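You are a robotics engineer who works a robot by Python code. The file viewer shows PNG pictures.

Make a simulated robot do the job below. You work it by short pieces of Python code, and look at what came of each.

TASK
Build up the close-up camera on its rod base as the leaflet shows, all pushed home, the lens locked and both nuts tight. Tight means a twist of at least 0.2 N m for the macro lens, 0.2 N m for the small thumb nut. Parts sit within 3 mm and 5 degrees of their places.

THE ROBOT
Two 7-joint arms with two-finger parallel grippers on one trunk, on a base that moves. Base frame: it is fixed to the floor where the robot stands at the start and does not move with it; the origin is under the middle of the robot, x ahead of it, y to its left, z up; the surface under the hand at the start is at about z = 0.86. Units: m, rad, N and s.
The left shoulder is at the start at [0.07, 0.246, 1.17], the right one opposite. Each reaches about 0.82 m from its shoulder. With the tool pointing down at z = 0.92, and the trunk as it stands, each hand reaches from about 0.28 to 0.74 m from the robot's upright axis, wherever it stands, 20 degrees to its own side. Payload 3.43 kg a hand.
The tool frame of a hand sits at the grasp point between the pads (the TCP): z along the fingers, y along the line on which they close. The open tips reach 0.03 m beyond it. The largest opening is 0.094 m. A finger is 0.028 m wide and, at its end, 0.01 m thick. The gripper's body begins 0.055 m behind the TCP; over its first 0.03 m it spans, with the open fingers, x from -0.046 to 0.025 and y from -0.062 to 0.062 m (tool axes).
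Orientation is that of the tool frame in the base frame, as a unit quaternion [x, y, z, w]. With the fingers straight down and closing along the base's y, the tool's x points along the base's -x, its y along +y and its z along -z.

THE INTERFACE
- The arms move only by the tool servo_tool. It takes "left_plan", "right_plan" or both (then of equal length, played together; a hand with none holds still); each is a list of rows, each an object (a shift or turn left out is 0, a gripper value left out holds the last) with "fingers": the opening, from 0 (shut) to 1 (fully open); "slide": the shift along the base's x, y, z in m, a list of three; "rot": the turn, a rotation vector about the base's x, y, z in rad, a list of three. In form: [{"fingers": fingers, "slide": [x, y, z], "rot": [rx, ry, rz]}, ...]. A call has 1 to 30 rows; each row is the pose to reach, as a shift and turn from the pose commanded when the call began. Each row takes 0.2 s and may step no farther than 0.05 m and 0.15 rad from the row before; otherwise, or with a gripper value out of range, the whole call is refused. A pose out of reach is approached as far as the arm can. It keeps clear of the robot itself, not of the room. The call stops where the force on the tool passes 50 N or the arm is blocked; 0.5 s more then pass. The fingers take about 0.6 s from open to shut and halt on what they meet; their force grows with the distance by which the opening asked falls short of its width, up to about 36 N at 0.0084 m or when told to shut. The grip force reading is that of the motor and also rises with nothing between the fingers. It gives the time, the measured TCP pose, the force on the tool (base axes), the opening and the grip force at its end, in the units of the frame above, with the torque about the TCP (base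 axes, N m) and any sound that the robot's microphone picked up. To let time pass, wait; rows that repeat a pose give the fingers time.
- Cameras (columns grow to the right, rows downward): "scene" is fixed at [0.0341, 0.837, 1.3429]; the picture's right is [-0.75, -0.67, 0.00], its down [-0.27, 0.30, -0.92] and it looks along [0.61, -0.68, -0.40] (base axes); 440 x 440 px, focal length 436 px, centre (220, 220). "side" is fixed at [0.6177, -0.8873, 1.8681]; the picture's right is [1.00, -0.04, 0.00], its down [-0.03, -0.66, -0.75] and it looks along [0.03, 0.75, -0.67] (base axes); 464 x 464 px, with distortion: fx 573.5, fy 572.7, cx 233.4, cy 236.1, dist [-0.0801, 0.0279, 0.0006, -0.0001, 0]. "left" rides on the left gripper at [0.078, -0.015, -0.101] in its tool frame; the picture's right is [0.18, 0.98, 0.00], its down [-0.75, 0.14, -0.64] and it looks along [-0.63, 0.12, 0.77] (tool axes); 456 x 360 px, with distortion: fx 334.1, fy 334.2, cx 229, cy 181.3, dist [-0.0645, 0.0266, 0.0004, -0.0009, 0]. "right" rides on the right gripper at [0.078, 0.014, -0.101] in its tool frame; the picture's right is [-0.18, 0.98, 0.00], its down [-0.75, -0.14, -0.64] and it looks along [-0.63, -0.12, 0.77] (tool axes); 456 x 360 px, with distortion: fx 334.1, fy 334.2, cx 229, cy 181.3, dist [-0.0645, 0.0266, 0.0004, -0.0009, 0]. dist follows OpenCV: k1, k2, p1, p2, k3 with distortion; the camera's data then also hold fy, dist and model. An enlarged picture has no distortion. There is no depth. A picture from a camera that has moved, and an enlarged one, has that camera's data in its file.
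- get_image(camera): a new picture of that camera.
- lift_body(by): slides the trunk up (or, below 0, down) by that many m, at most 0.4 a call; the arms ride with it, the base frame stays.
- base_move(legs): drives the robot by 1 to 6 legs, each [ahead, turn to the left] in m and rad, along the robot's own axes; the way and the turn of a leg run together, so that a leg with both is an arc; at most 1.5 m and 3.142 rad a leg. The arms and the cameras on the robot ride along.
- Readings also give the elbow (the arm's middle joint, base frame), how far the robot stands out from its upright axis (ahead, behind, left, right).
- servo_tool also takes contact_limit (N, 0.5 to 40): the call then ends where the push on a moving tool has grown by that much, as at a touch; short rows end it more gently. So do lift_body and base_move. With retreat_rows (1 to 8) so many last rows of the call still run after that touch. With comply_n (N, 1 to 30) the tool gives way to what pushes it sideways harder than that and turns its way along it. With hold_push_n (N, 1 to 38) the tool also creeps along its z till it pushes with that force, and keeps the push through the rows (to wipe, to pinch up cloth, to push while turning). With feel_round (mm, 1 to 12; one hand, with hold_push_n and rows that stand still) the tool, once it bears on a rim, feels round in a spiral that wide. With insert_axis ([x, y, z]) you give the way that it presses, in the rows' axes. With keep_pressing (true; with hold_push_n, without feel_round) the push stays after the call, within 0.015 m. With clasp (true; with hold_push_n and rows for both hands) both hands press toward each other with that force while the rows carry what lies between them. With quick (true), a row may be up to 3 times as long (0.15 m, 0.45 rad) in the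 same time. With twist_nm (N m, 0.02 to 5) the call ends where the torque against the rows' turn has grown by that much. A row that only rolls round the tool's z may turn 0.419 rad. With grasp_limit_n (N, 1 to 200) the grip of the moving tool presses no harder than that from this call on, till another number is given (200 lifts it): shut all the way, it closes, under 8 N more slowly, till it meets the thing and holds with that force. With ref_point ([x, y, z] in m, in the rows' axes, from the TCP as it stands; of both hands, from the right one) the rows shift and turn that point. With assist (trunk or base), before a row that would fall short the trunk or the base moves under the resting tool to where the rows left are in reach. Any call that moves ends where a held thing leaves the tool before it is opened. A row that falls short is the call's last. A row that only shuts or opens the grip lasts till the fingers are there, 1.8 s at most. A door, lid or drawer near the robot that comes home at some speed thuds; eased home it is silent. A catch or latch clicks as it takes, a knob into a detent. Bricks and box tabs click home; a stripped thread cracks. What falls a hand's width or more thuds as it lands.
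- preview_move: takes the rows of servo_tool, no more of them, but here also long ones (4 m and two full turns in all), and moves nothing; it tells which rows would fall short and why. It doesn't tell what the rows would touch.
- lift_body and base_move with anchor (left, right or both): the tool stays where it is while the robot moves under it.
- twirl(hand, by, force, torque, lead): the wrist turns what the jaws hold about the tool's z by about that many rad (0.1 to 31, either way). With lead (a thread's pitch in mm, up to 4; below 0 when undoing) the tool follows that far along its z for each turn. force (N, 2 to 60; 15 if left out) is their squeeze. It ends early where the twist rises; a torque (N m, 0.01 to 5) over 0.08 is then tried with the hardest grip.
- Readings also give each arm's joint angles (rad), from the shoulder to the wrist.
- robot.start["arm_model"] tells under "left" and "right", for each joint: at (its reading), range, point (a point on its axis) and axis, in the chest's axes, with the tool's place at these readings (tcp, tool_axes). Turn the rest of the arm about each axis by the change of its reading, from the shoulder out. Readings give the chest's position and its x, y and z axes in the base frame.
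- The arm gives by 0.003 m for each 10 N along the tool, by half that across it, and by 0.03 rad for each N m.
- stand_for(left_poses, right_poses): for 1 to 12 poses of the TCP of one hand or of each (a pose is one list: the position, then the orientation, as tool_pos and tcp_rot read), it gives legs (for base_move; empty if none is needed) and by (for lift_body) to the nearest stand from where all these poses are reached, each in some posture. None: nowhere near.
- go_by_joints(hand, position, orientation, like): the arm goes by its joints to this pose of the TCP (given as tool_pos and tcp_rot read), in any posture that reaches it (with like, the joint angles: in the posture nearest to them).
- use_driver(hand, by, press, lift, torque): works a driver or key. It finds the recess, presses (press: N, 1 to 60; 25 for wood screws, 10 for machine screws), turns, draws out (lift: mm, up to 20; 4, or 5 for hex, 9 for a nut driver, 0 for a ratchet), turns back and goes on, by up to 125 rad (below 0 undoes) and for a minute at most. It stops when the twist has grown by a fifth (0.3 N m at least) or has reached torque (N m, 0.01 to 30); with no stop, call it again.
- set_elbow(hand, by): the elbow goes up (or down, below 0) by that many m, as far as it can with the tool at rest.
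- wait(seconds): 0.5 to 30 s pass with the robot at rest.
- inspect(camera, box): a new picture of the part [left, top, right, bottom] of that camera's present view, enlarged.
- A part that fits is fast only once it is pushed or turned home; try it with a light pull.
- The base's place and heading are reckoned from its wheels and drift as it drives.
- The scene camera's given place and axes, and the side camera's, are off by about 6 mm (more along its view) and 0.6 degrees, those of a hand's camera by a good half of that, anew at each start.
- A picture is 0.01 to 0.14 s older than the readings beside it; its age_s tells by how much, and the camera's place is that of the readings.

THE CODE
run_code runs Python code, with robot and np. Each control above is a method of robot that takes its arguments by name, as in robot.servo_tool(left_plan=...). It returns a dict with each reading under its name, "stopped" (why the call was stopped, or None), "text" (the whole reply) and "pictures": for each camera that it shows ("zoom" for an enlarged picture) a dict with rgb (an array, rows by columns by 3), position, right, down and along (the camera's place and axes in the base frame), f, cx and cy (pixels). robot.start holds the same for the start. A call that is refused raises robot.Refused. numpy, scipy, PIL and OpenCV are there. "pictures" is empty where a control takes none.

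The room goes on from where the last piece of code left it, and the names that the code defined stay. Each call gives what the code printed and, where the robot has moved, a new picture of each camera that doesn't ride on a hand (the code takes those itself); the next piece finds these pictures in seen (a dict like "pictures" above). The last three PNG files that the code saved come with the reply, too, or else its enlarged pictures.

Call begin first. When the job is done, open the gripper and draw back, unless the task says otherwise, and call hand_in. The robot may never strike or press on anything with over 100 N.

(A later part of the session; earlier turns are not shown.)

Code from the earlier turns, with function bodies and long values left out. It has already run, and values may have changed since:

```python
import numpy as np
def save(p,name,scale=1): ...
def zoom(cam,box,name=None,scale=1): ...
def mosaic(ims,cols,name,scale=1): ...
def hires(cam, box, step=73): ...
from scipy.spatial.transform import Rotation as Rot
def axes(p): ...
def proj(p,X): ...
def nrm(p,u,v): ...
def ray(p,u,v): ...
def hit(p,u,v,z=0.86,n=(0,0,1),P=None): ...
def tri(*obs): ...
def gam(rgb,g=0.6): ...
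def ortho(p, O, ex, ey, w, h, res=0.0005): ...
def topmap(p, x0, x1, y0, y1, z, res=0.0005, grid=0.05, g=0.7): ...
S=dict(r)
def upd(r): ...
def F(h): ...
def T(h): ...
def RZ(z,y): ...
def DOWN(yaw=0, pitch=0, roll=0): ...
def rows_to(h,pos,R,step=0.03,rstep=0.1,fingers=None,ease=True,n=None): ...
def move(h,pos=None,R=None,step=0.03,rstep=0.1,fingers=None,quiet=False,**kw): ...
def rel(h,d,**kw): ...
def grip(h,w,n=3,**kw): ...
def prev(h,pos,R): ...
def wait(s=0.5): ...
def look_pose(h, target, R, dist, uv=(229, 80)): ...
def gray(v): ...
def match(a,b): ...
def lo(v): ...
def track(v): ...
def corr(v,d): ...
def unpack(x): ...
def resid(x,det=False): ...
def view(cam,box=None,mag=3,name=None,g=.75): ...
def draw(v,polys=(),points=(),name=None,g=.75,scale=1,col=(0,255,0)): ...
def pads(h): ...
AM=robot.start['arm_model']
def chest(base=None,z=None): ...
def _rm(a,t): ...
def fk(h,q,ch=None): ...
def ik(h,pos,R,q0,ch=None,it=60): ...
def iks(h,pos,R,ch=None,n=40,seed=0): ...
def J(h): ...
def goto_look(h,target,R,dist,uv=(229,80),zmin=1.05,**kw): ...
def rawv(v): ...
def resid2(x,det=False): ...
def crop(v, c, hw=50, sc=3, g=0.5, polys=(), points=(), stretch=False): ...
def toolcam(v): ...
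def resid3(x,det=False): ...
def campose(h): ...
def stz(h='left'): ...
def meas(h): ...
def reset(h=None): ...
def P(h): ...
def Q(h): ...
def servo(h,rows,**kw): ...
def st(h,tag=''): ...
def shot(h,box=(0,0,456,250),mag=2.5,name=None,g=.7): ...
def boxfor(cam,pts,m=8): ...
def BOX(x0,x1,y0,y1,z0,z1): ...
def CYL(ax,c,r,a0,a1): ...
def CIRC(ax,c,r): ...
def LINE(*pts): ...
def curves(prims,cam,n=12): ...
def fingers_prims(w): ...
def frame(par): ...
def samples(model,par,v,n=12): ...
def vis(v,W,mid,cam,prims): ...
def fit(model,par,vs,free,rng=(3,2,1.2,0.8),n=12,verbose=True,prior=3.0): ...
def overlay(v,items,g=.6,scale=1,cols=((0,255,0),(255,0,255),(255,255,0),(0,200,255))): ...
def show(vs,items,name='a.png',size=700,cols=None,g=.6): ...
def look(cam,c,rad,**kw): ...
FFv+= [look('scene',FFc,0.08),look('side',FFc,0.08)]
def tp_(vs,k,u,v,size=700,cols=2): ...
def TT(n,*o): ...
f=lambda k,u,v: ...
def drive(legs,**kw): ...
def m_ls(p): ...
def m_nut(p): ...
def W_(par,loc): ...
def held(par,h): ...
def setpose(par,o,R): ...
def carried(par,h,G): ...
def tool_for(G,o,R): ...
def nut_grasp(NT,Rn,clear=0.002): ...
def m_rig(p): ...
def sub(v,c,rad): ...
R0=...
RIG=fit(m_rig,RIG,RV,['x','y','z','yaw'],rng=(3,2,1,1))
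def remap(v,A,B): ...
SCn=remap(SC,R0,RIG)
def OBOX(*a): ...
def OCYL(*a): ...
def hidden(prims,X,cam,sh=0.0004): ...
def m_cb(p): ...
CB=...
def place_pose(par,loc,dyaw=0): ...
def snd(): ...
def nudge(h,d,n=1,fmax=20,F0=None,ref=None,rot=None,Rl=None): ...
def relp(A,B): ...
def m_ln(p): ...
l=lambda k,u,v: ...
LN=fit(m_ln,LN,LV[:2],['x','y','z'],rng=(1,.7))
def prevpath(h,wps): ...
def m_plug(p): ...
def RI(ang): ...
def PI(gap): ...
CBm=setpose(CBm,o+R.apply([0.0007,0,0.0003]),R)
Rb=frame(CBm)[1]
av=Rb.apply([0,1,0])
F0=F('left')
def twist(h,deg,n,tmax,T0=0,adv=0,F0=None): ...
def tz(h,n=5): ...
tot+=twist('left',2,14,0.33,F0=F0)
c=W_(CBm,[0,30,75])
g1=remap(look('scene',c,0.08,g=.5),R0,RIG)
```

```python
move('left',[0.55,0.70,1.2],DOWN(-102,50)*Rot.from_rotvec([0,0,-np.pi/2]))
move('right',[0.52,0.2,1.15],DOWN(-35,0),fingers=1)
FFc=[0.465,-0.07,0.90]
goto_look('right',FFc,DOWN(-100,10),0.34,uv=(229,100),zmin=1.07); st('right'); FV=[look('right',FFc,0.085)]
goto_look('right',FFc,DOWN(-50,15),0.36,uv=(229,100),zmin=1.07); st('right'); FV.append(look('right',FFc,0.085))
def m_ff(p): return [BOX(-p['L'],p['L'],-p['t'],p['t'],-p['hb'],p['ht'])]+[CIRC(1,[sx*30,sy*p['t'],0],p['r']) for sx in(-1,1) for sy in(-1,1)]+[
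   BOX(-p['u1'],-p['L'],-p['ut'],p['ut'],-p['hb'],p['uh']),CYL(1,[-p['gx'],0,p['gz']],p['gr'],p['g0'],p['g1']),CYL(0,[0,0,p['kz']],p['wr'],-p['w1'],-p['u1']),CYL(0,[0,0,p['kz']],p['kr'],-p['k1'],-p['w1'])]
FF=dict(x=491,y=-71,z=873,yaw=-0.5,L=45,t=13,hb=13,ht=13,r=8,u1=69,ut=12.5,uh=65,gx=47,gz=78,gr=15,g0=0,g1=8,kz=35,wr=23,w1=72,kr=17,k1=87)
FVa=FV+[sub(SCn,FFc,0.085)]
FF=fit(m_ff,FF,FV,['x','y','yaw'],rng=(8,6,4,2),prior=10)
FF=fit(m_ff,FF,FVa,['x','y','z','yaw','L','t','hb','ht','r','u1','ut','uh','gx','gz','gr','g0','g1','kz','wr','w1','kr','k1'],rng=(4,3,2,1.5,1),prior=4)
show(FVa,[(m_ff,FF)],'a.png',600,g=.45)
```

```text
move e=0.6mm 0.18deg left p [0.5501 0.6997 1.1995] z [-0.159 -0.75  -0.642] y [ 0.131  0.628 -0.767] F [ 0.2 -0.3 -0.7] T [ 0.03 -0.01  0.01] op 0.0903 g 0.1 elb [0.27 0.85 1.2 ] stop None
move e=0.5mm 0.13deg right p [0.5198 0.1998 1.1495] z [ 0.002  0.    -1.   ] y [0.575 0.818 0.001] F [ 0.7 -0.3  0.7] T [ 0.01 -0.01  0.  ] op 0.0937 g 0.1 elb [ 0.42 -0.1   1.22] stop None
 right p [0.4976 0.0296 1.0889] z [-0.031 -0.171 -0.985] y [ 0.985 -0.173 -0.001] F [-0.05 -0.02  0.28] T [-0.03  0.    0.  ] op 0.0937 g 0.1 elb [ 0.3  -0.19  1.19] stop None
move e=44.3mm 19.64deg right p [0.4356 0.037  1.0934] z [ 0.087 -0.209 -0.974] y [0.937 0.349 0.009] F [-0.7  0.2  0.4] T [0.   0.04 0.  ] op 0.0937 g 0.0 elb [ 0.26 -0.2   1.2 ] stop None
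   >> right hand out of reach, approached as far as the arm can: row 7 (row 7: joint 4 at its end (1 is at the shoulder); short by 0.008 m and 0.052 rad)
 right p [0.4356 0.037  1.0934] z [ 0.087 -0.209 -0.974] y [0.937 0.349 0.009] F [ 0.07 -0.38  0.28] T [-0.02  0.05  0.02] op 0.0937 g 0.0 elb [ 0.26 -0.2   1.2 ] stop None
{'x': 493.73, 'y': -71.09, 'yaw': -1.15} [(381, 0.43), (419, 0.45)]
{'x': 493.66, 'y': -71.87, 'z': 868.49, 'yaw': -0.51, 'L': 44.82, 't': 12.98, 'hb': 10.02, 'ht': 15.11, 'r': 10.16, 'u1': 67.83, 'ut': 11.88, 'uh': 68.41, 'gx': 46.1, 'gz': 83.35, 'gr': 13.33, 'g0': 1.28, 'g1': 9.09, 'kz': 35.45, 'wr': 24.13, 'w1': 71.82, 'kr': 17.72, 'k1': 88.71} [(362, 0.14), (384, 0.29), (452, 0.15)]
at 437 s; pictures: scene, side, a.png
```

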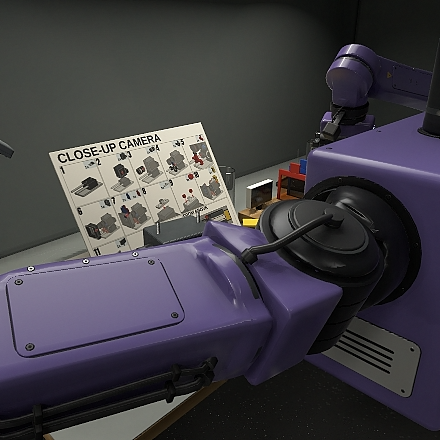

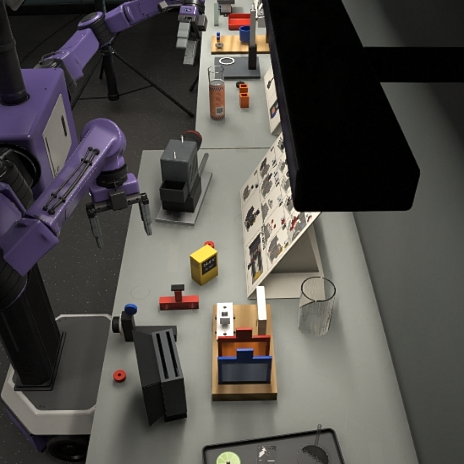

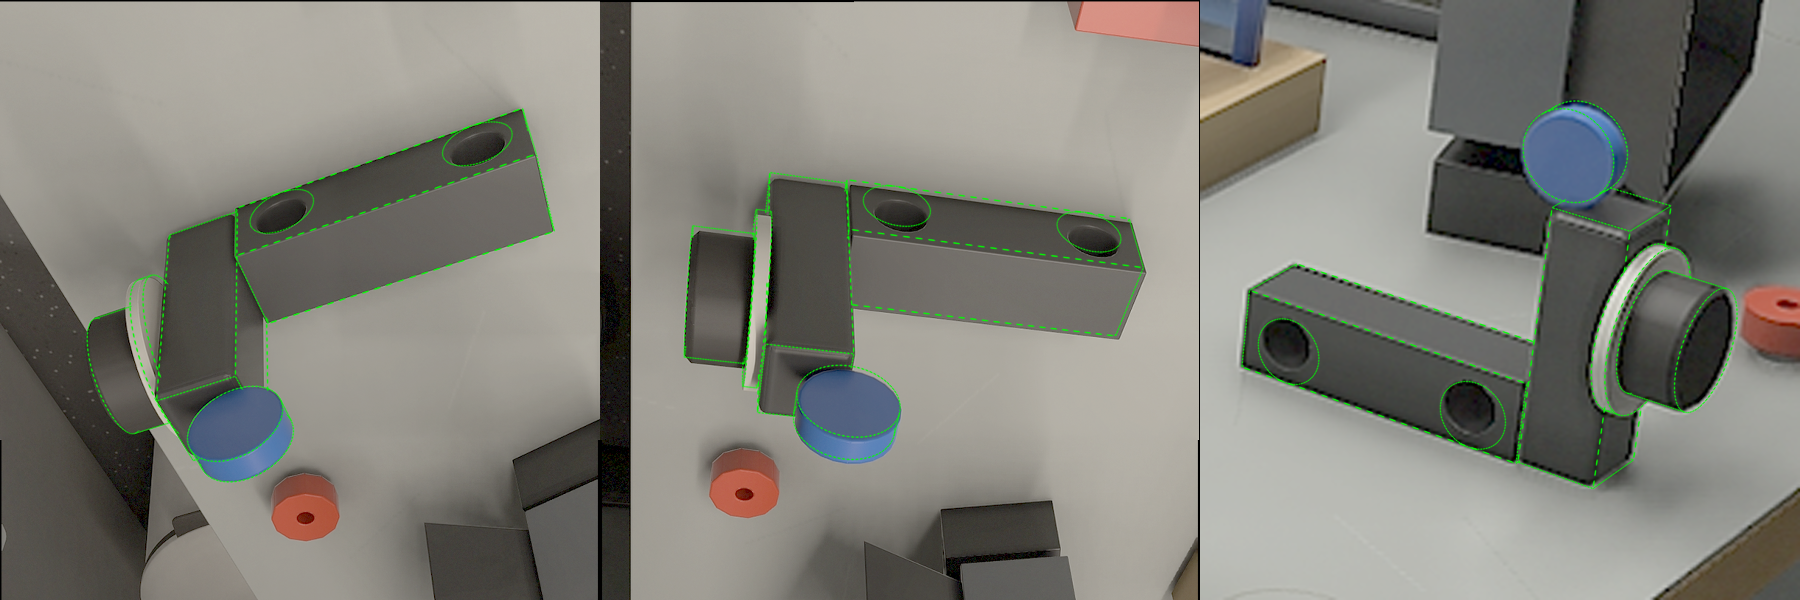

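```python
def align(model,par,vs,rng=(3,2,1),verbose=True):
    # shift each camera sideways so that the model fits it
    out=[]
    for v in vs:
        o,R=frame(par); A=axes(v)
        p=fit(model,par,[v],['x','y','z'],rng=rng,prior=1.0,verbose=False); d=frame(p)[0]-o
        w=dict(v); w['position']=v['position']-d; out.append(w)
        if verbose: print('view off',(d*1e3).round(2),end='; ')
    if verbose: print()
    return out
FF.update(z=873,hb=13,ht=13,r=8,uh=65,gz=79,kz=31)
FVa=FV+[sub(SCn,FFc,0.085)]+[remap(FFv[0],R0,RIG),remap(FFv[1],R0,RIG)]
for it in range(2):
    FVb=align(m_ff,FF,FVa)
    FF=fit(m_ff,FF,FVb,['L','t','hb','ht','r','u1','ut','uh','gx','gz','gr','g0','g1','kz','wr','w1','kr','k1','yaw'],rng=(1.5,1,.7),prior=1.5)
show(FVb,[(m_ff,FF)],'a.png',600,g=.45)
```

```text
view off [-0.04  1.06  0.48]; view off [0.04 0.86 2.23]; view off [-0.25  1.23 -1.14]; view off [-0.76  0.22 -0.25]; view off [-1.14 -0.18 -0.29]; 
{'L': 44.74, 't': 12.97, 'hb': 13.08, 'ht': 12.04, 'r': 7.6, 'u1': 67.92, 'ut': 12.0, 'uh': 65.35, 'gx': 45.97, 'gz': 78.59, 'gr': 13.3, 'g0': 0.5, 'g1': 8.5, 'kz': 31.77, 'wr': 24.05, 'w1': 71.96, 'kr': 17.74, 'k1': 88.67, 'yaw': -0.38} [(384, 0.1), (424, 0.1), (458, 0.12), (398, 0.1), (283, 0.1)]
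view off [-0.03  1.12  0.49]; view off [0.16 0.75 1.89]; view off [ 0.04  0.79 -1.16]; view off [-0.72  0.44  0.05]; view off [-2.65 -0.13  2.92]; 
{'L': 44.73, 't': 12.92, 'hb': 13.05, 'ht': 11.98, 'r': 7.61, 'u1': 67.97, 'ut': 12.02, 'uh': 65.63, 'gx': 46.01, 'gz': 78.41, 'gr': 13.3, 'g0': 0.35, 'g1': 8.29, 'kz': 31.89, 'wr': 24.12, 'w1': 72.12, 'kr': 17.73, 'k1': 88.72, 'yaw': -0.38} [(384, 0.09), (427, 0.1), (454, 0.08), (399, 0.09), (276, 0.09)]
at 437 s; pictures: a.png
```

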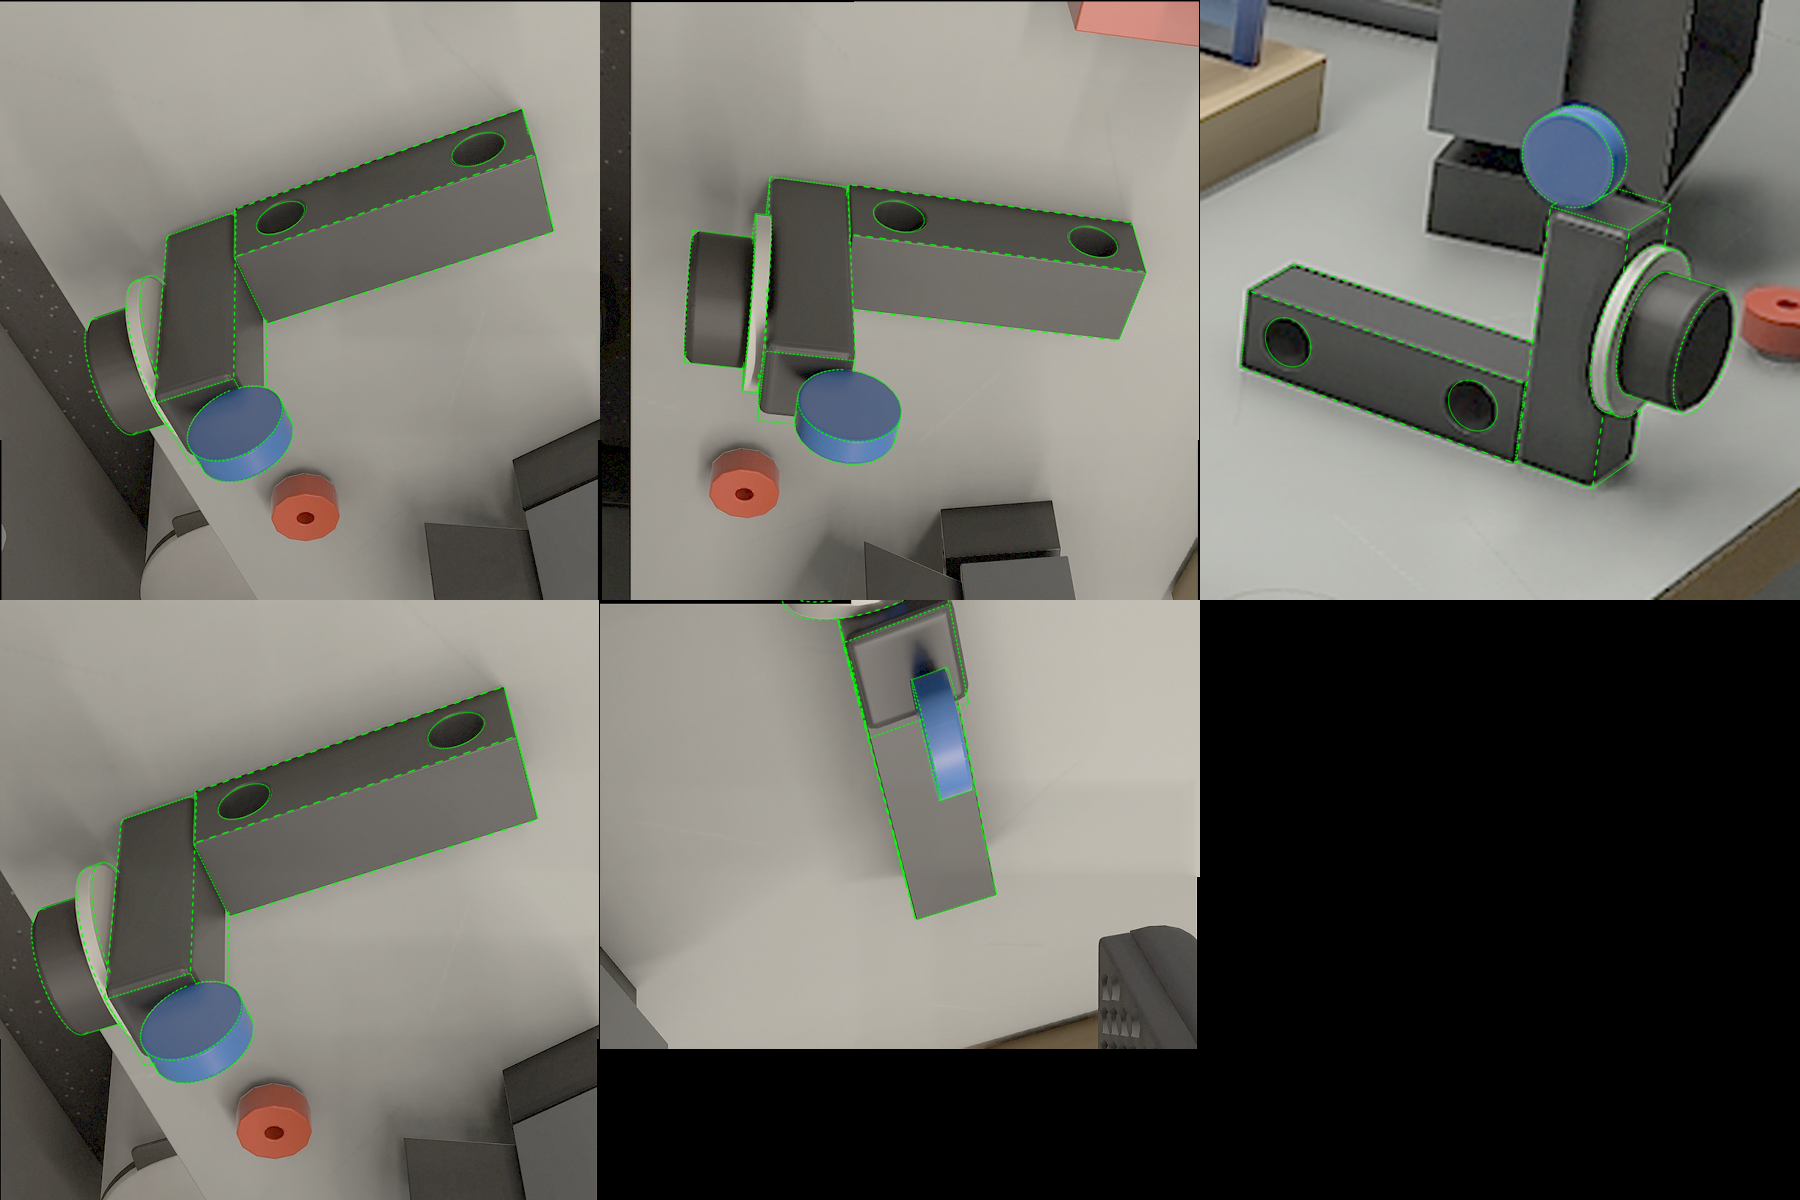

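```python
FF.update(hb=12.5,ht=12.5,r=7.9,z=872.5,y=FF['y']+0.8,uh=65.5)
th=45; RF=DOWN(0,th)   # in the part's frame
tipF=np.array([-51.3,0,57.8]); tcpF=tipF-30*RF.apply([0,0,1]); print(tcpF)
GF=(RF.inv().apply(-tcpF*1e-3),RF.inv())
bx,by,bh=S['robot x, y, heading']; print(S['chest position'],S['robot x, y, heading'])
def best(h,p,R,ch,q0):
    q,ok=ik(h,p,R,q0,ch,it=150); lo_,hi_=np.array(AM[h]['range']).T
    return ok,round(float(min((q-lo_).min(),(hi_-q).min())),2),q.round(2),fk(h,q,ch)[2][3].round(2)
q0=J('right'); print(q0)
for hd in (0,-15,-25):
  for cz in (1.18,1.25):
    p,R=tool_for(GF,*frame(FF)); print('pick',hd,cz,best('right',p,R,chest((bx,by,np.radians(hd)),cz),[1.8,1.1,1.5,2.2,1.3,1.3,-2.0]))
for hd in (25,35,45):
  for yy in (165,13):
    p,R=tool_for(GF,*place_pose(RIG,[0,yy,0])); print('ins',hd,yy,best('right',p,R,chest((bx,by,np.radians(hd)),1.25),[1.8,0.6,1.2,1.6,1.3,1.6,-2.0]))
```

```text
[-72.5132   0.      79.0132]
[0.1199, 0.3223, 1.1682] [0.1199, 0.3236, -0.003]
[ 1.854  1.412  1.74   2.506  0.773  2.534 -1.85 ]
pick 0 1.18 (False, 0.03, array([ 1.25,  2.54,  1.27,  2.48,  0.67,  0.47, -2.69]), array([-0.02, -0.11,  1.24]))
pick 0 1.25 (False, 0.03, array([ 1.5 ,  2.37,  0.86,  2.48,  0.22,  0.51, -2.51]), array([-0.  , -0.14,  1.24]))
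pick -15 1.18 (False, 0.03, array([ 1.65,  1.94,  1.08,  2.48,  0.5 ,  0.82, -2.66]), array([-0.02, -0.18,  1.16]))
pick -15 1.25 (True, 0.06, array([ 1.53,  1.77,  0.94,  2.46,  0.12,  0.67, -2.26]), array([ 0.02, -0.2 ,  1.23]))
pick -25 1.18 (True, 0.05, array([ 1.64,  1.53,  1.13,  2.46,  0.49,  0.83, -2.51]), array([-0.01, -0.21,  1.17]))
pick -25 1.25 (True, 0.17, array([ 1.47,  1.43,  1.07,  2.34,  0.18,  0.71, -2.23]), array([ 0.02, -0.21,  1.23]))
ins 25 165 (False, 0.03, array([ 1.63, -0.37,  1.13,  1.22,  0.49,  2.03, -1.53]), array([0.47, 0.36, 1.25]))
ins 25 13 (True, 0.28, array([ 1.92, -0.13,  1.  ,  1.96,  0.69,  1.93, -1.06]), array([0.51, 0.3 , 1.33]))
ins 35 165 (True, 0.15, array([ 1.83, -0.25,  0.95,  1.43,  0.83,  1.87, -1.27]), array([0.48, 0.39, 1.3 ]))
ins 35 13 (True, 0.42, array([ 1.92,  0.04,  0.95,  2.09,  0.68,  1.99, -0.97]), array([0.54, 0.33, 1.33]))
ins 45 165 (True, 0.37, array([ 1.87, -0.03,  0.92,  1.63,  0.8 ,  1.92, -1.16]), array([0.52, 0.42, 1.32]))
ins 45 13 (True, 0.29, array([ 1.93,  0.21,  0.9 ,  2.23,  0.65,  2.05, -0.87]), array([0.57, 0.37, 1.33]))
at 437 s; pictures: none, as the robot has not moved
```

```python
move('right',[0.52,0.0,1.13],DOWN(-30,15))
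def lift(by,**kw):
    r=upd(robot.lift_body(by=by,**kw)); reset(); print('chest',S['chest position'],S['trunk travel left (down, up)'],r['stopped'],snd())
lift(0.06)
drive([[-0.12,0],[0,np.radians(-10)]])
st('left'); st('right')
goto_look('right',FFc,DOWN(-60,15),0.34,uv=(229,90),zmin=1.06); st('right'); FV=[look('right',FFc,0.085)]
goto_look('right',FFc,DOWN(-5,30),0.33,uv=(229,70),zmin=1.06); st('right'); FV.append(look('right',FFc,0.085))
F2=fit(m_ff,FF,FV,['x','y','yaw'],rng=(8,6,4,2,1),prior=10)
show(FV,[(m_ff,F2)],'a.png',600,g=.45)
```

```text
move e=0.7mm 0.11deg right p [ 0.5194 -0.0001  1.1303] z [ 0.222 -0.13  -0.966] y [ 0.5    0.866 -0.001] F [ 0.9  0.3 -0.9] T [-0.01  0.02 -0.02] op 0.0937 g 0.1 elb [ 0.26 -0.2   1.2 ] stop None
chest [0.121, 0.3236, 1.2284] [-0.81, 0.03] None []
base [0.0011, 0.3245, -0.174] chest [-0.0015, 0.3239, 1.2266] stop None
 left p [0.4851 0.6227 1.259 ] z [-0.284 -0.715 -0.639] y [ 0.232  0.596 -0.769] F [-0.5 -0.1 -0.3] T [-0.01  0.   -0.02] op 0.0903 g 0.1 elb [0.23 0.82 1.26] stop None
 right p [ 0.337  -0.0617  1.19  ] z [ 0.197 -0.168 -0.966] y [ 0.64   0.768 -0.003] F [ 0.4 -0.5 -0.3] T [ 0.    0.03 -0.01] op 0.0937 g 0.0 elb [ 0.05 -0.22  1.26] stop None
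 right p [0.4201 0.0342 1.0852] z [ 0.127 -0.226 -0.966] y [ 0.866  0.499 -0.003] F [-0.05 -0.68 -0.29] T [ 0.   -0.03  0.03] op 0.0937 g 0.1 elb [ 0.18 -0.18  1.24] stop None
Traceback (most recent call last):
  File "code73", line 9, in <module>
    goto_look('right',FFc,DOWN(-5,30),0.33,uv=(229,70),zmin=1.06); st('right'); FV.append(look('right',FFc,0.085))
    ~~~~~~~~~^^^^^^^^^^^^^^^^^^^^^^^^^^^^^^^^^^^^^^^^^^^^^^^^^^^^
  File "code18", line 4, in goto_look
    assert p[2]>=zmin,p
           ^^^^^^^^^^
AssertionError: [ 0.3279 -0.049   1.0579]
at 446 s; pictures: scene, side, 1279_zoom.png, 1280_zoom.png, 1281_zoom.png
```

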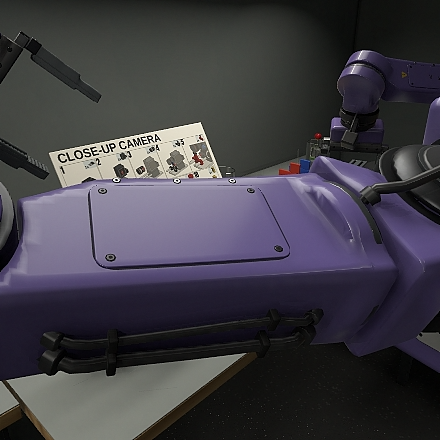

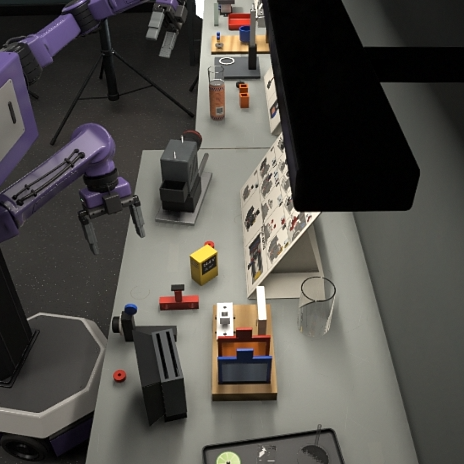

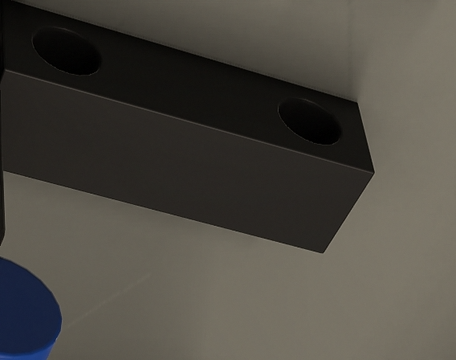

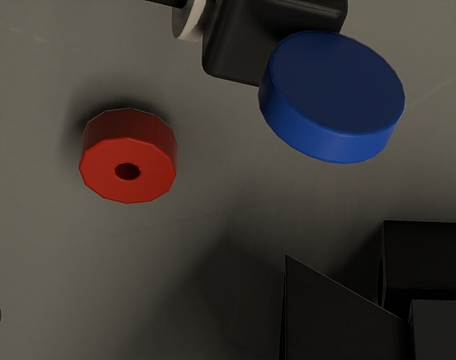

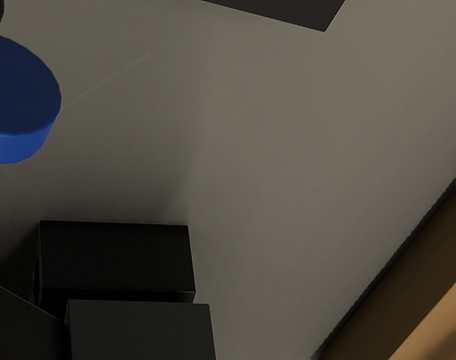

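```python
F2=fit(m_ff,FF,FV,['x','y','yaw'],rng=(8,6,4,2,1),prior=10)
p,R=tool_for(GF,*frame(F2))
move('right',p+[-0.03,0,0.09],R,fingers=0.05/0.094); wait()
FV.append(look('right',FFc,0.085))
F2=fit(m_ff,F2,FV,['x','y','yaw'],rng=(3,2,1))
show(FV,[(m_ff,F2)],'a.png',600,g=.45); print(J('right'))
```

```text
{'x': 493.52, 'y': -69.92, 'yaw': -0.0} [(437, 0.15)]
move e=0.3mm 0.12deg right p [ 0.3909 -0.0702  1.0416] z [ 0.707  0.002 -0.708] y [-0.002  1.     0.001] F [-0.2  0.2  0. ] T [ 0.03 -0.02  0.01] op 0.0501 g 0.1 elb [-0.04 -0.22  1.22] stop None
{'x': 493.57, 'y': -70.01, 'yaw': 0.02} [(435, 0.15), (107, 0.37)]
[ 1.475  1.737  1.491  2.435  0.684  0.935 -2.62 ]
at 449 s; pictures: scene, side, a.png
```

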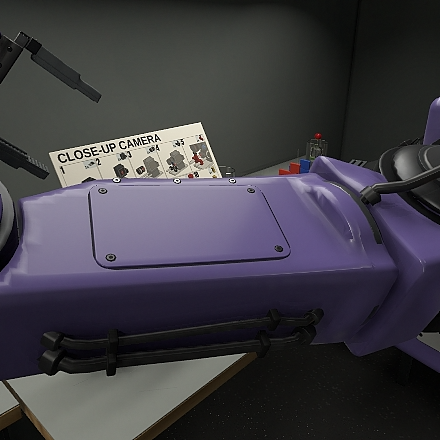

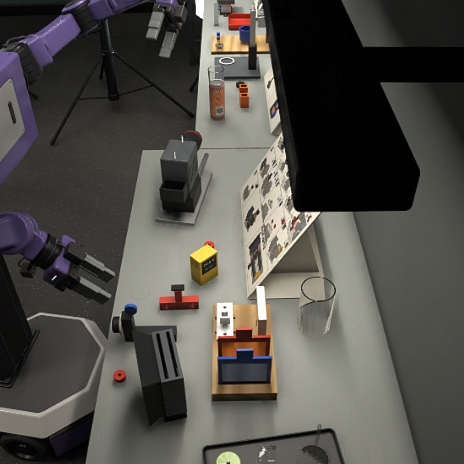

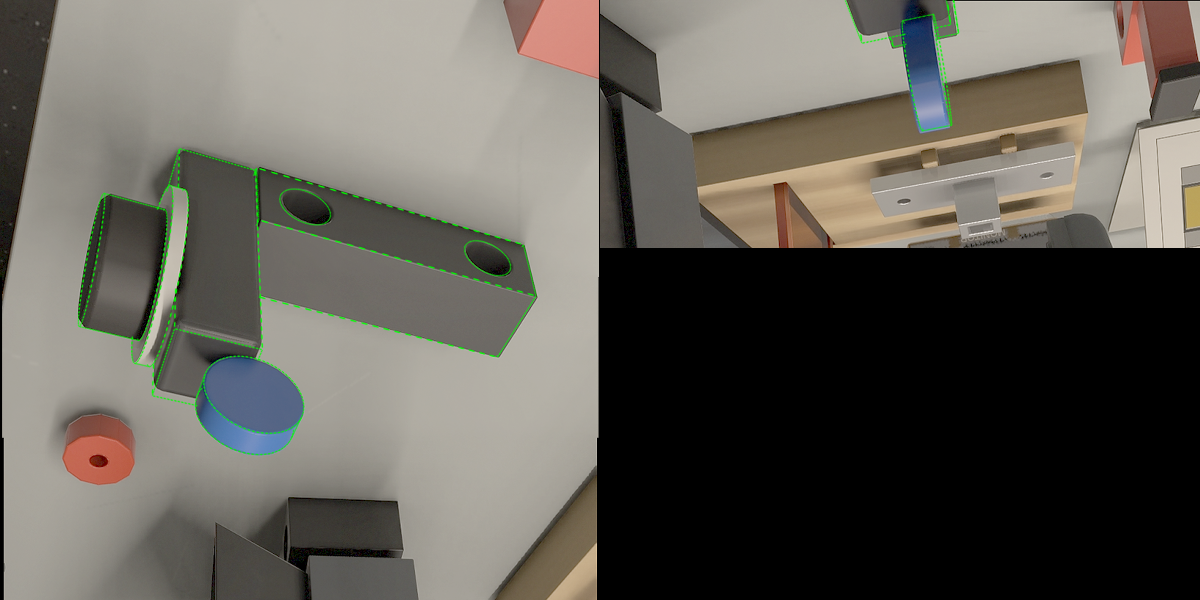

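```python
FF=F2; FF['uh']=64.5
p,R=tool_for(GF,*frame(FF))
move('right',p+[-0.012,0,0.022],R,step=.015); wait()
v=look('right',W_(FF,[-60,0,40]),0.06); F3=fit(m_ff,FF,[v],['y','z'],rng=(2,1.5,1))
p[1]+=(F3['y']-FF['y'])*1e-3*0.7
move('right',p,R,step=.005,contact_limit=4); wait(); F0r=F('right')
grip('right',0,4,grasp_limit_n=200)
rel('right',[0,0,0.015],step=.004); wait(); print('load',F('right')-F0r,T('right'))
p2=carried(FF,'right',GF); v=look('right',W_(p2,[-60,0,40]),0.06); p3=fit(m_ff,p2,[v],['x','y','z','yaw','rx','ry'],rng=(3,2,1.5,1),prior=1.5); print(relp(p2,p3))
vd=remap(look('side',W_(p2,[-20,0,35]),0.08),R0,RIG)
show([v,vd],[(m_ff,p2)],'a.png',700,g=.45)
```

```text
move e=0.2mm 0.13deg right p [ 0.4092 -0.0701  0.9736] z [ 0.707  0.002 -0.707] y [-0.002  1.     0.002] F [ 0.  -0.2 -0.3] T [ 0.01  0.01 -0.03] op 0.0501 g 0.1 elb [-0.01 -0.22  1.21] stop None
{'y': -69.83, 'z': 872.21} [(262, 0.25)]
move e=0.2mm 0.12deg right p [ 0.421  -0.0701  0.9516] z [ 0.707  0.002 -0.707] y [-0.002  1.     0.001] F [0.1 0.4 0.4] T [-0.02 -0.03  0.03] op 0.0501 g 0.0 elb [ 0.01 -0.22  1.21] stop None
grip right p [ 0.421  -0.0701  0.9516] z [ 0.707  0.002 -0.707] y [-0.002  1.     0.001] F [-0.22  0.4   0.1 ] T [-0.02 -0.03 -0.03] op 0.0257 g 36.3 elb [ 0.01 -0.22  1.21] stop None
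move e=0.3mm 0.00deg right p [ 0.4208 -0.0702  0.9666] z [ 0.706  0.003 -0.708] y [-0.002  1.     0.002] F [ 0.4 -0.6 -1.8] T [-0.01  0.05  0.03] op 0.0257 g 36.1 elb [ 0.01 -0.22  1.21] stop None
load [-0.2  -0.28 -2.26] [0.   0.1  0.01]
{'x': 493.91, 'y': -69.79, 'z': 885.82, 'yaw': -0.28, 'rx': 1.28, 'ry': 1.82} [(244, 0.15)]
(array([ 0.73,  0.05, -1.69]), array([ 1.19,  1.74, -0.43]))
at 457 s; pictures: scene, side, a.png
```

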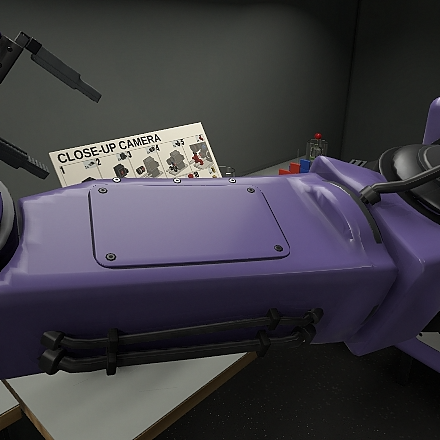

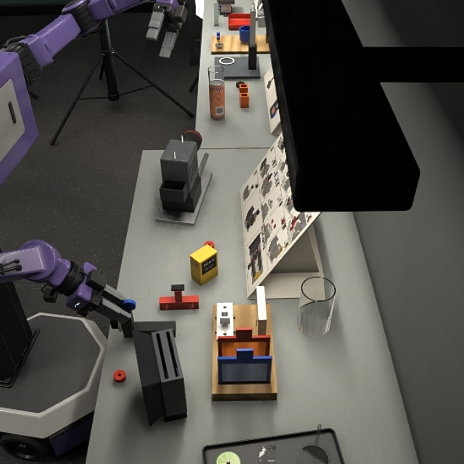

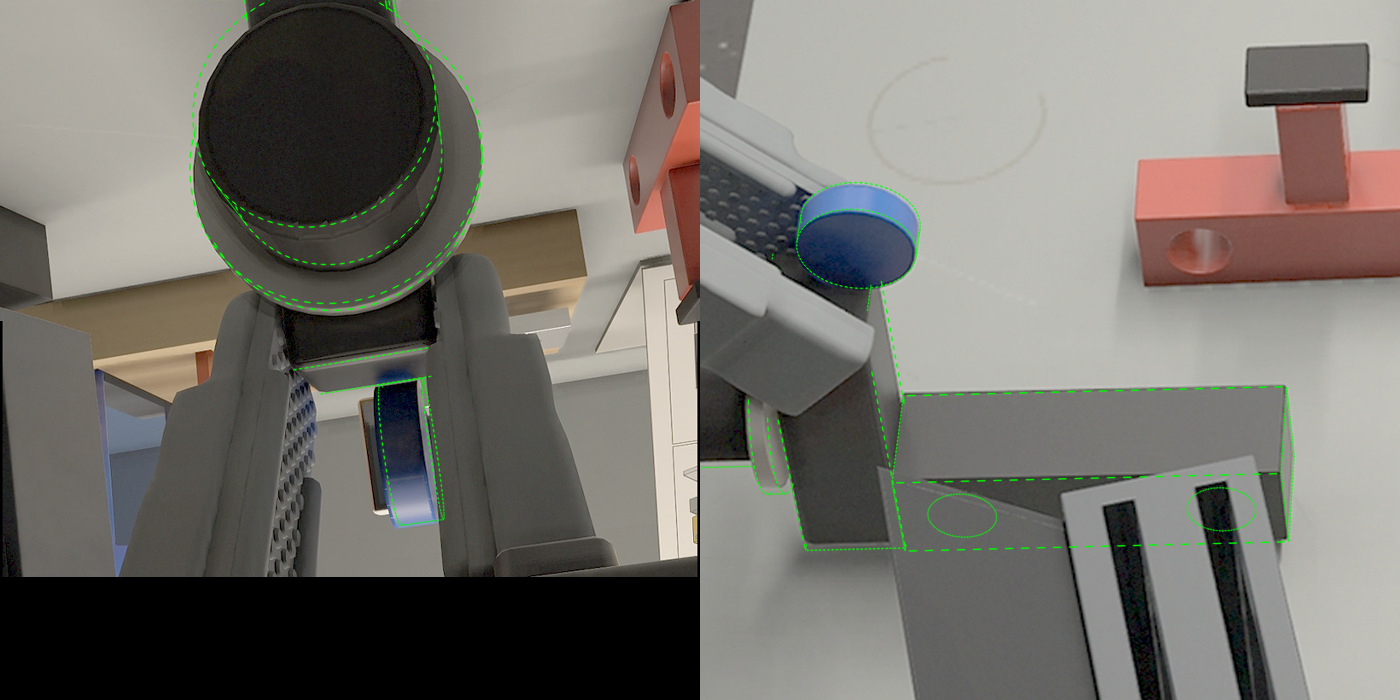

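```python
rel('right',[0.0,0,0.08],step=.015)
move('right',[0.50,0.0,1.2],DOWN(-40,45),step=.025)
drive([[0,np.radians(47)]])
st('right'); st('left'); print(J('right'))
```

```text
move e=0.6mm 0.00deg right p [ 0.4211 -0.0704  1.0462] z [ 0.706  0.001 -0.708] y [-0.002  1.    -0.001] F [-0.3  0.2 -1.8] T [0.   0.07 0.01] op 0.0257 g 36.4 elb [-0.01 -0.22  1.22] stop None
move e=0.4mm 0.17deg right p [0.5    0.0002 1.2003] z [ 0.54  -0.455 -0.708] y [0.645 0.764 0.   ] F [-0.1 -0.5 -2.2] T [ 0.08  0.1  -0.02] op 0.0257 g 35.9 elb [ 0.18 -0.17  1.28] stop None
base [0.001, 0.3218, 0.638] chest [-0.0, 0.3234, 1.2222] stop None
 right p [0.5786 0.4631 1.2006] z [ 0.701  0.082 -0.708] y [-0.112  0.994  0.003] F [ 0.1 -0.7 -2.1] T [-0.03  0.07  0.01] op 0.0257 g 36.0 elb [0.48 0.12 1.28] stop None
 left p [0.1191 0.8827 1.2587] z [ 0.322 -0.697 -0.641] y [-0.275  0.579 -0.768] F [ 0.1 -0.1 -0.4] T [-0.01  0.    0.  ] op 0.0903 g 0.1 elb [-0.2   0.84  1.25] stop None
[ 1.873  0.887  1.571  2.002  0.311  2.14  -2.339]
at 465 s; pictures: scene, side
```

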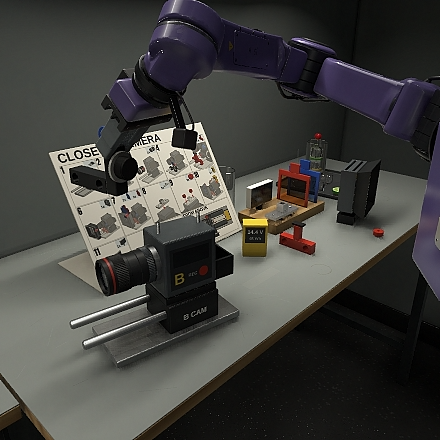

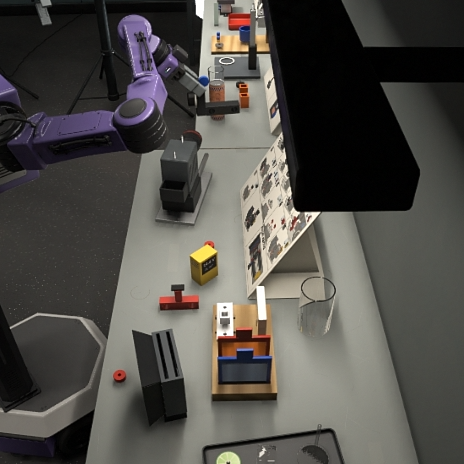

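```python
LOC={'cb':(m_cb,CB,np.array([0.6,0.85,19.7]),Rot.identity()),'ln':(m_ln,LN,np.array([0.6,0.85+9.1+79,84.3]),Rot.from_euler('x',90,degrees=True))}
def asm(rig,skip=()):
    o,R=frame(rig); return [(m,setpose(p,W_(rig,t),R*r)) for k,(m,p,t,r) in LOC.items() if k not in skip]
def goto_part(h,G,rig,loc,**kw):
    p,R=tool_for(G,*place_pose(rig,loc)); return move(h,p,R,**kw)
p,R=tool_for(GF,*place_pose(RIG,[0,185,120])); prevpath('right',[(p,R),(p+[0,0,-0.12],R),tool_for(GF,*place_pose(RIG,[0,13,0]))])
goto_part('right',GF,RIG,[0,185,170],step=.02); goto_part('right',GF,RIG,[0,185,0],step=.02); wait(); print(J('right'))
pf=carried(FF,'right',GF)
vr=look('right',W_(RIG,[0,80,0]),0.12,px=900); vr['occ']=asm(RIG)+[(m_ff,pf)]
vsn=look('scene',W_(R0,[0,60,20]),0.17,px=1100); vsd=look('side',W_(R0,[0,60,20]),0.16,px=900)
for v in (vsn,vsd): v['occ']=asm(R0)+[(m_ff,pf)]; v['hands']=[]
R1=fit(m_rig,R0,[vsn,vsd],['x','y','yaw'],rng=(3,2,1)); print(relp(R0,R1))
show([vsn,vsd],[(m_rig,R1)],'a.png',900); show([vr],[(m_rig,RIG)],'b.png',800,1)
```

```text
right every row is in reach
move e=0.2mm 0.16deg right p [0.5093 0.6461 1.1588] z [ 0.693 -0.142 -0.707] y [0.203 0.979 0.003] F [ 0.   1.8 -2.3] T [ 0.    0.08 -0.02] op 0.0257 g 35.9 elb [0.42 0.34 1.29] stop None
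move e=0.1mm 0.09deg right p [0.5093 0.6459 0.9886] z [ 0.693 -0.144 -0.706] y [ 0.203  0.979 -0.001] F [-0.6 -0.1 -3.1] T [0.04 0.1  0.01] op 0.0257 g 36.0 elb [0.43 0.35 1.19] stop None
[ 1.484  0.063  1.388  1.23   0.106  2.143 -1.847]
{'x': 538.14, 'y': 441.35, 'yaw': -12.59} [(239, 0.19), (137, 0.25)]
(array([-0.03,  0.08,  0.  ]), array([ 0.  ,  0.  , -0.03]))
at 471 s; pictures: scene, side, a.png, b.png
```

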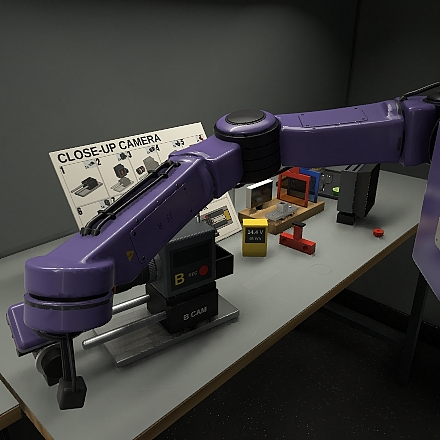

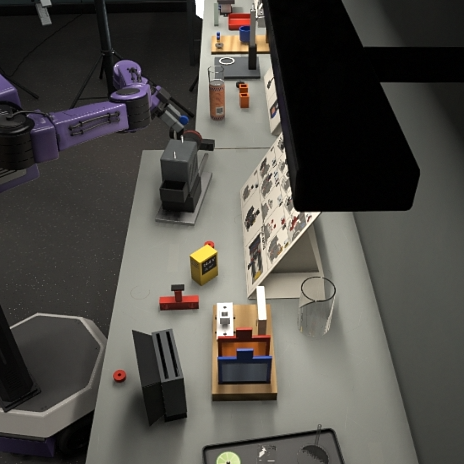

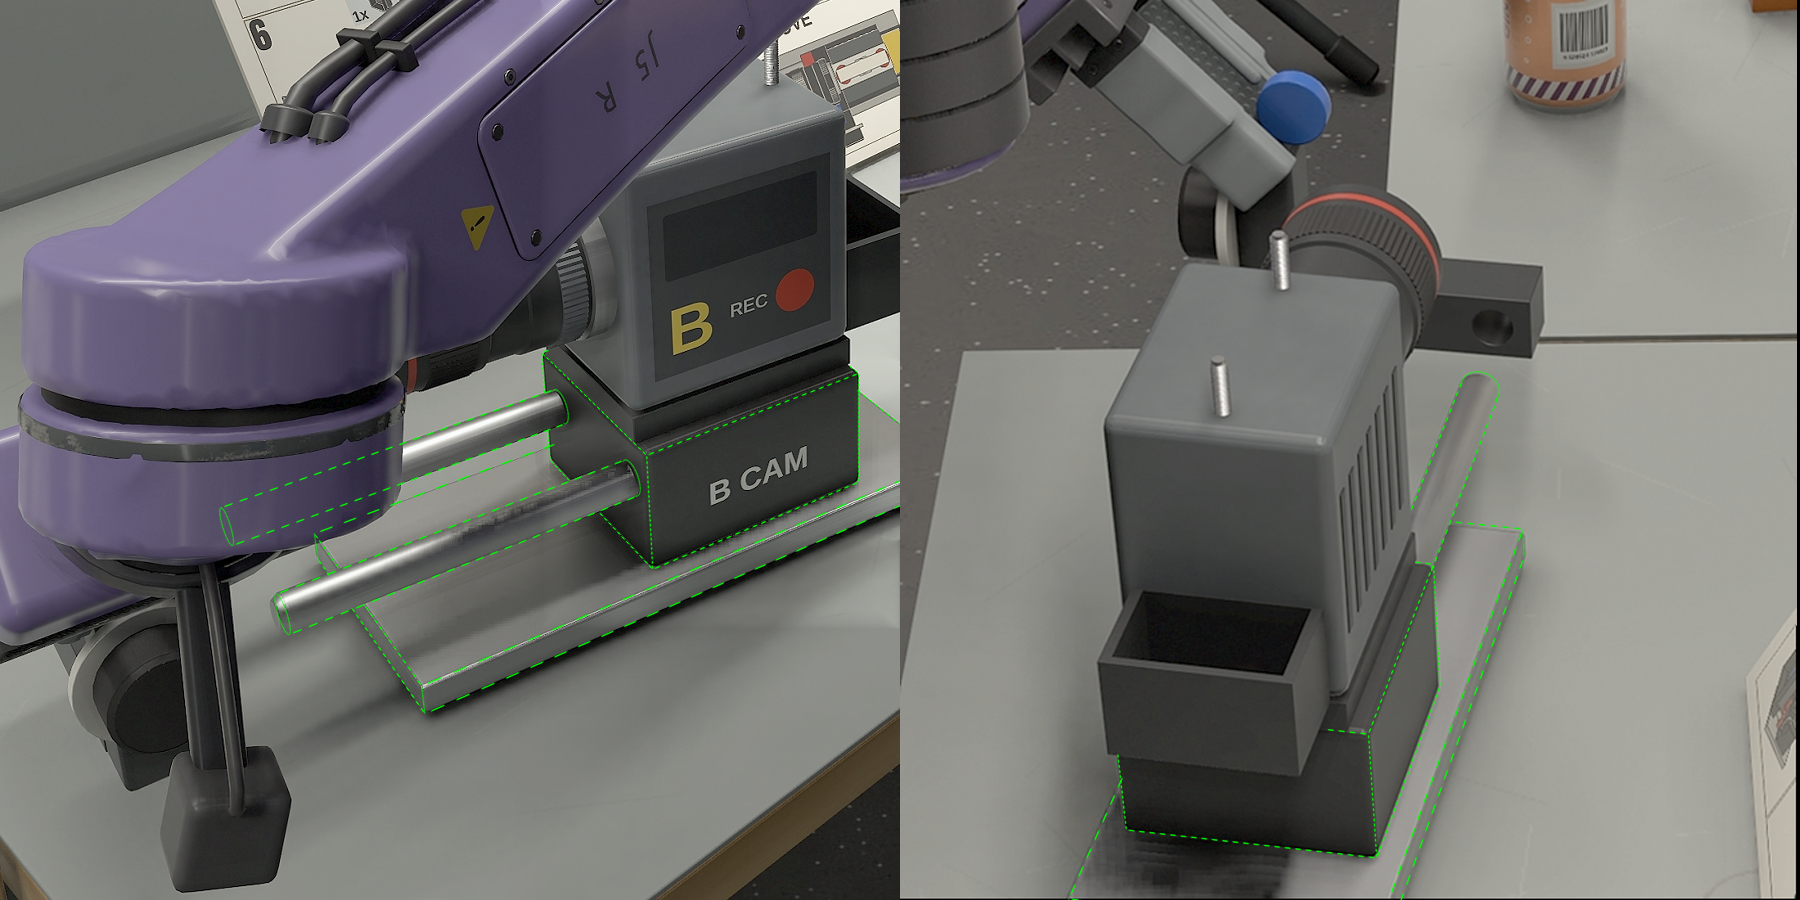

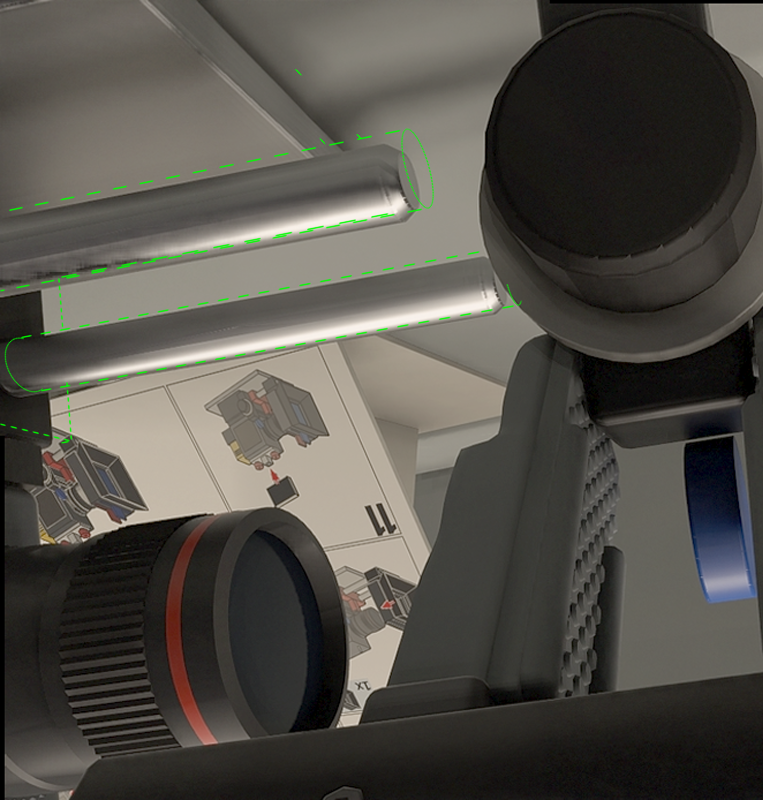

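```python
def rigview(h,rig,c=[0,50,0],rad=0.15,held_=None,px=900):
    v=look(h,W_(rig,c),rad,px=px); v['held']=[] if held_ is None else [(held_[0],carried(held_[1],h,held_[2]))]; return v
def relocate(rig,vs,free=('x','y','yaw'),rngs=((8,6,4),(3,2,1,.8))):
    for rg in rngs:
        for v in vs: v['occ']=asm(rig)+v.get('held',[])
        rig=fit(m_rig,rig,vs,list(free),rng=rg,prior=8)
    return rig
vr['held']=[(m_ff,pf)]; VS=[vr]
goto_part('right',GF,RIG,[0,185,130],step=.02)
move('right',W_(RIG,[-70,130,200]),DOWN(-30,10),step=.02); wait(); VS.append(rigview('right',RIG,held_=(m_ff,FF,GF)))
move('right',W_(RIG,[-110,30,210]),DOWN(0,15),step=.02); wait(); VS.append(rigview('right',RIG,held_=(m_ff,FF,GF)))
RIG2=relocate(RIG,VS); RIG3=relocate(RIG2,VS,('x','y','z','yaw'),((1.5,1),))
show(VS,[(m_rig,RIG3)],'a.png',600)
```

```text
move e=0.7mm 0.06deg right p [0.5092 0.6464 1.1182] z [ 0.693 -0.144 -0.707] y [ 0.203  0.979 -0.001] F [-0.5 -0.9 -2.7] T [0.03 0.1  0.02] op 0.0257 g 35.4 elb [0.43 0.34 1.27] stop None
move e=0.7mm 0.12deg right p [0.5006 0.5918 1.1102] z [ 0.151 -0.086 -0.985] y [0.498 0.867 0.001] F [ 1.  -0.5 -1.6] T [-0.03 -0.02  0.  ] op 0.0257 g 36.1 elb [0.47 0.28 1.23] stop None
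move e=0.9mm 0.26deg right p [0.4404 0.5014 1.1194] z [ 0.257 -0.004 -0.966] y [ 0.001  1.    -0.004] F [ 0.4 -0.8 -1.4] T [-0.02 -0.03  0.01] op 0.0257 g 36.4 elb [0.49 0.19 1.23] stop None
{'x': 542.89, 'y': 444.21, 'yaw': -12.63} [(119, 0.47), (142, 0.42), (100, 0.27)]
{'x': 543.02, 'y': 443.97, 'yaw': -12.65} [(109, 0.15), (133, 0.17), (103, 0.16)]
{'x': 543.01, 'y': 444.03, 'z': 909.66, 'yaw': -12.66} [(116, 0.17), (132, 0.18), (105, 0.15)]
at 479 s; pictures: scene, side, a.png
```

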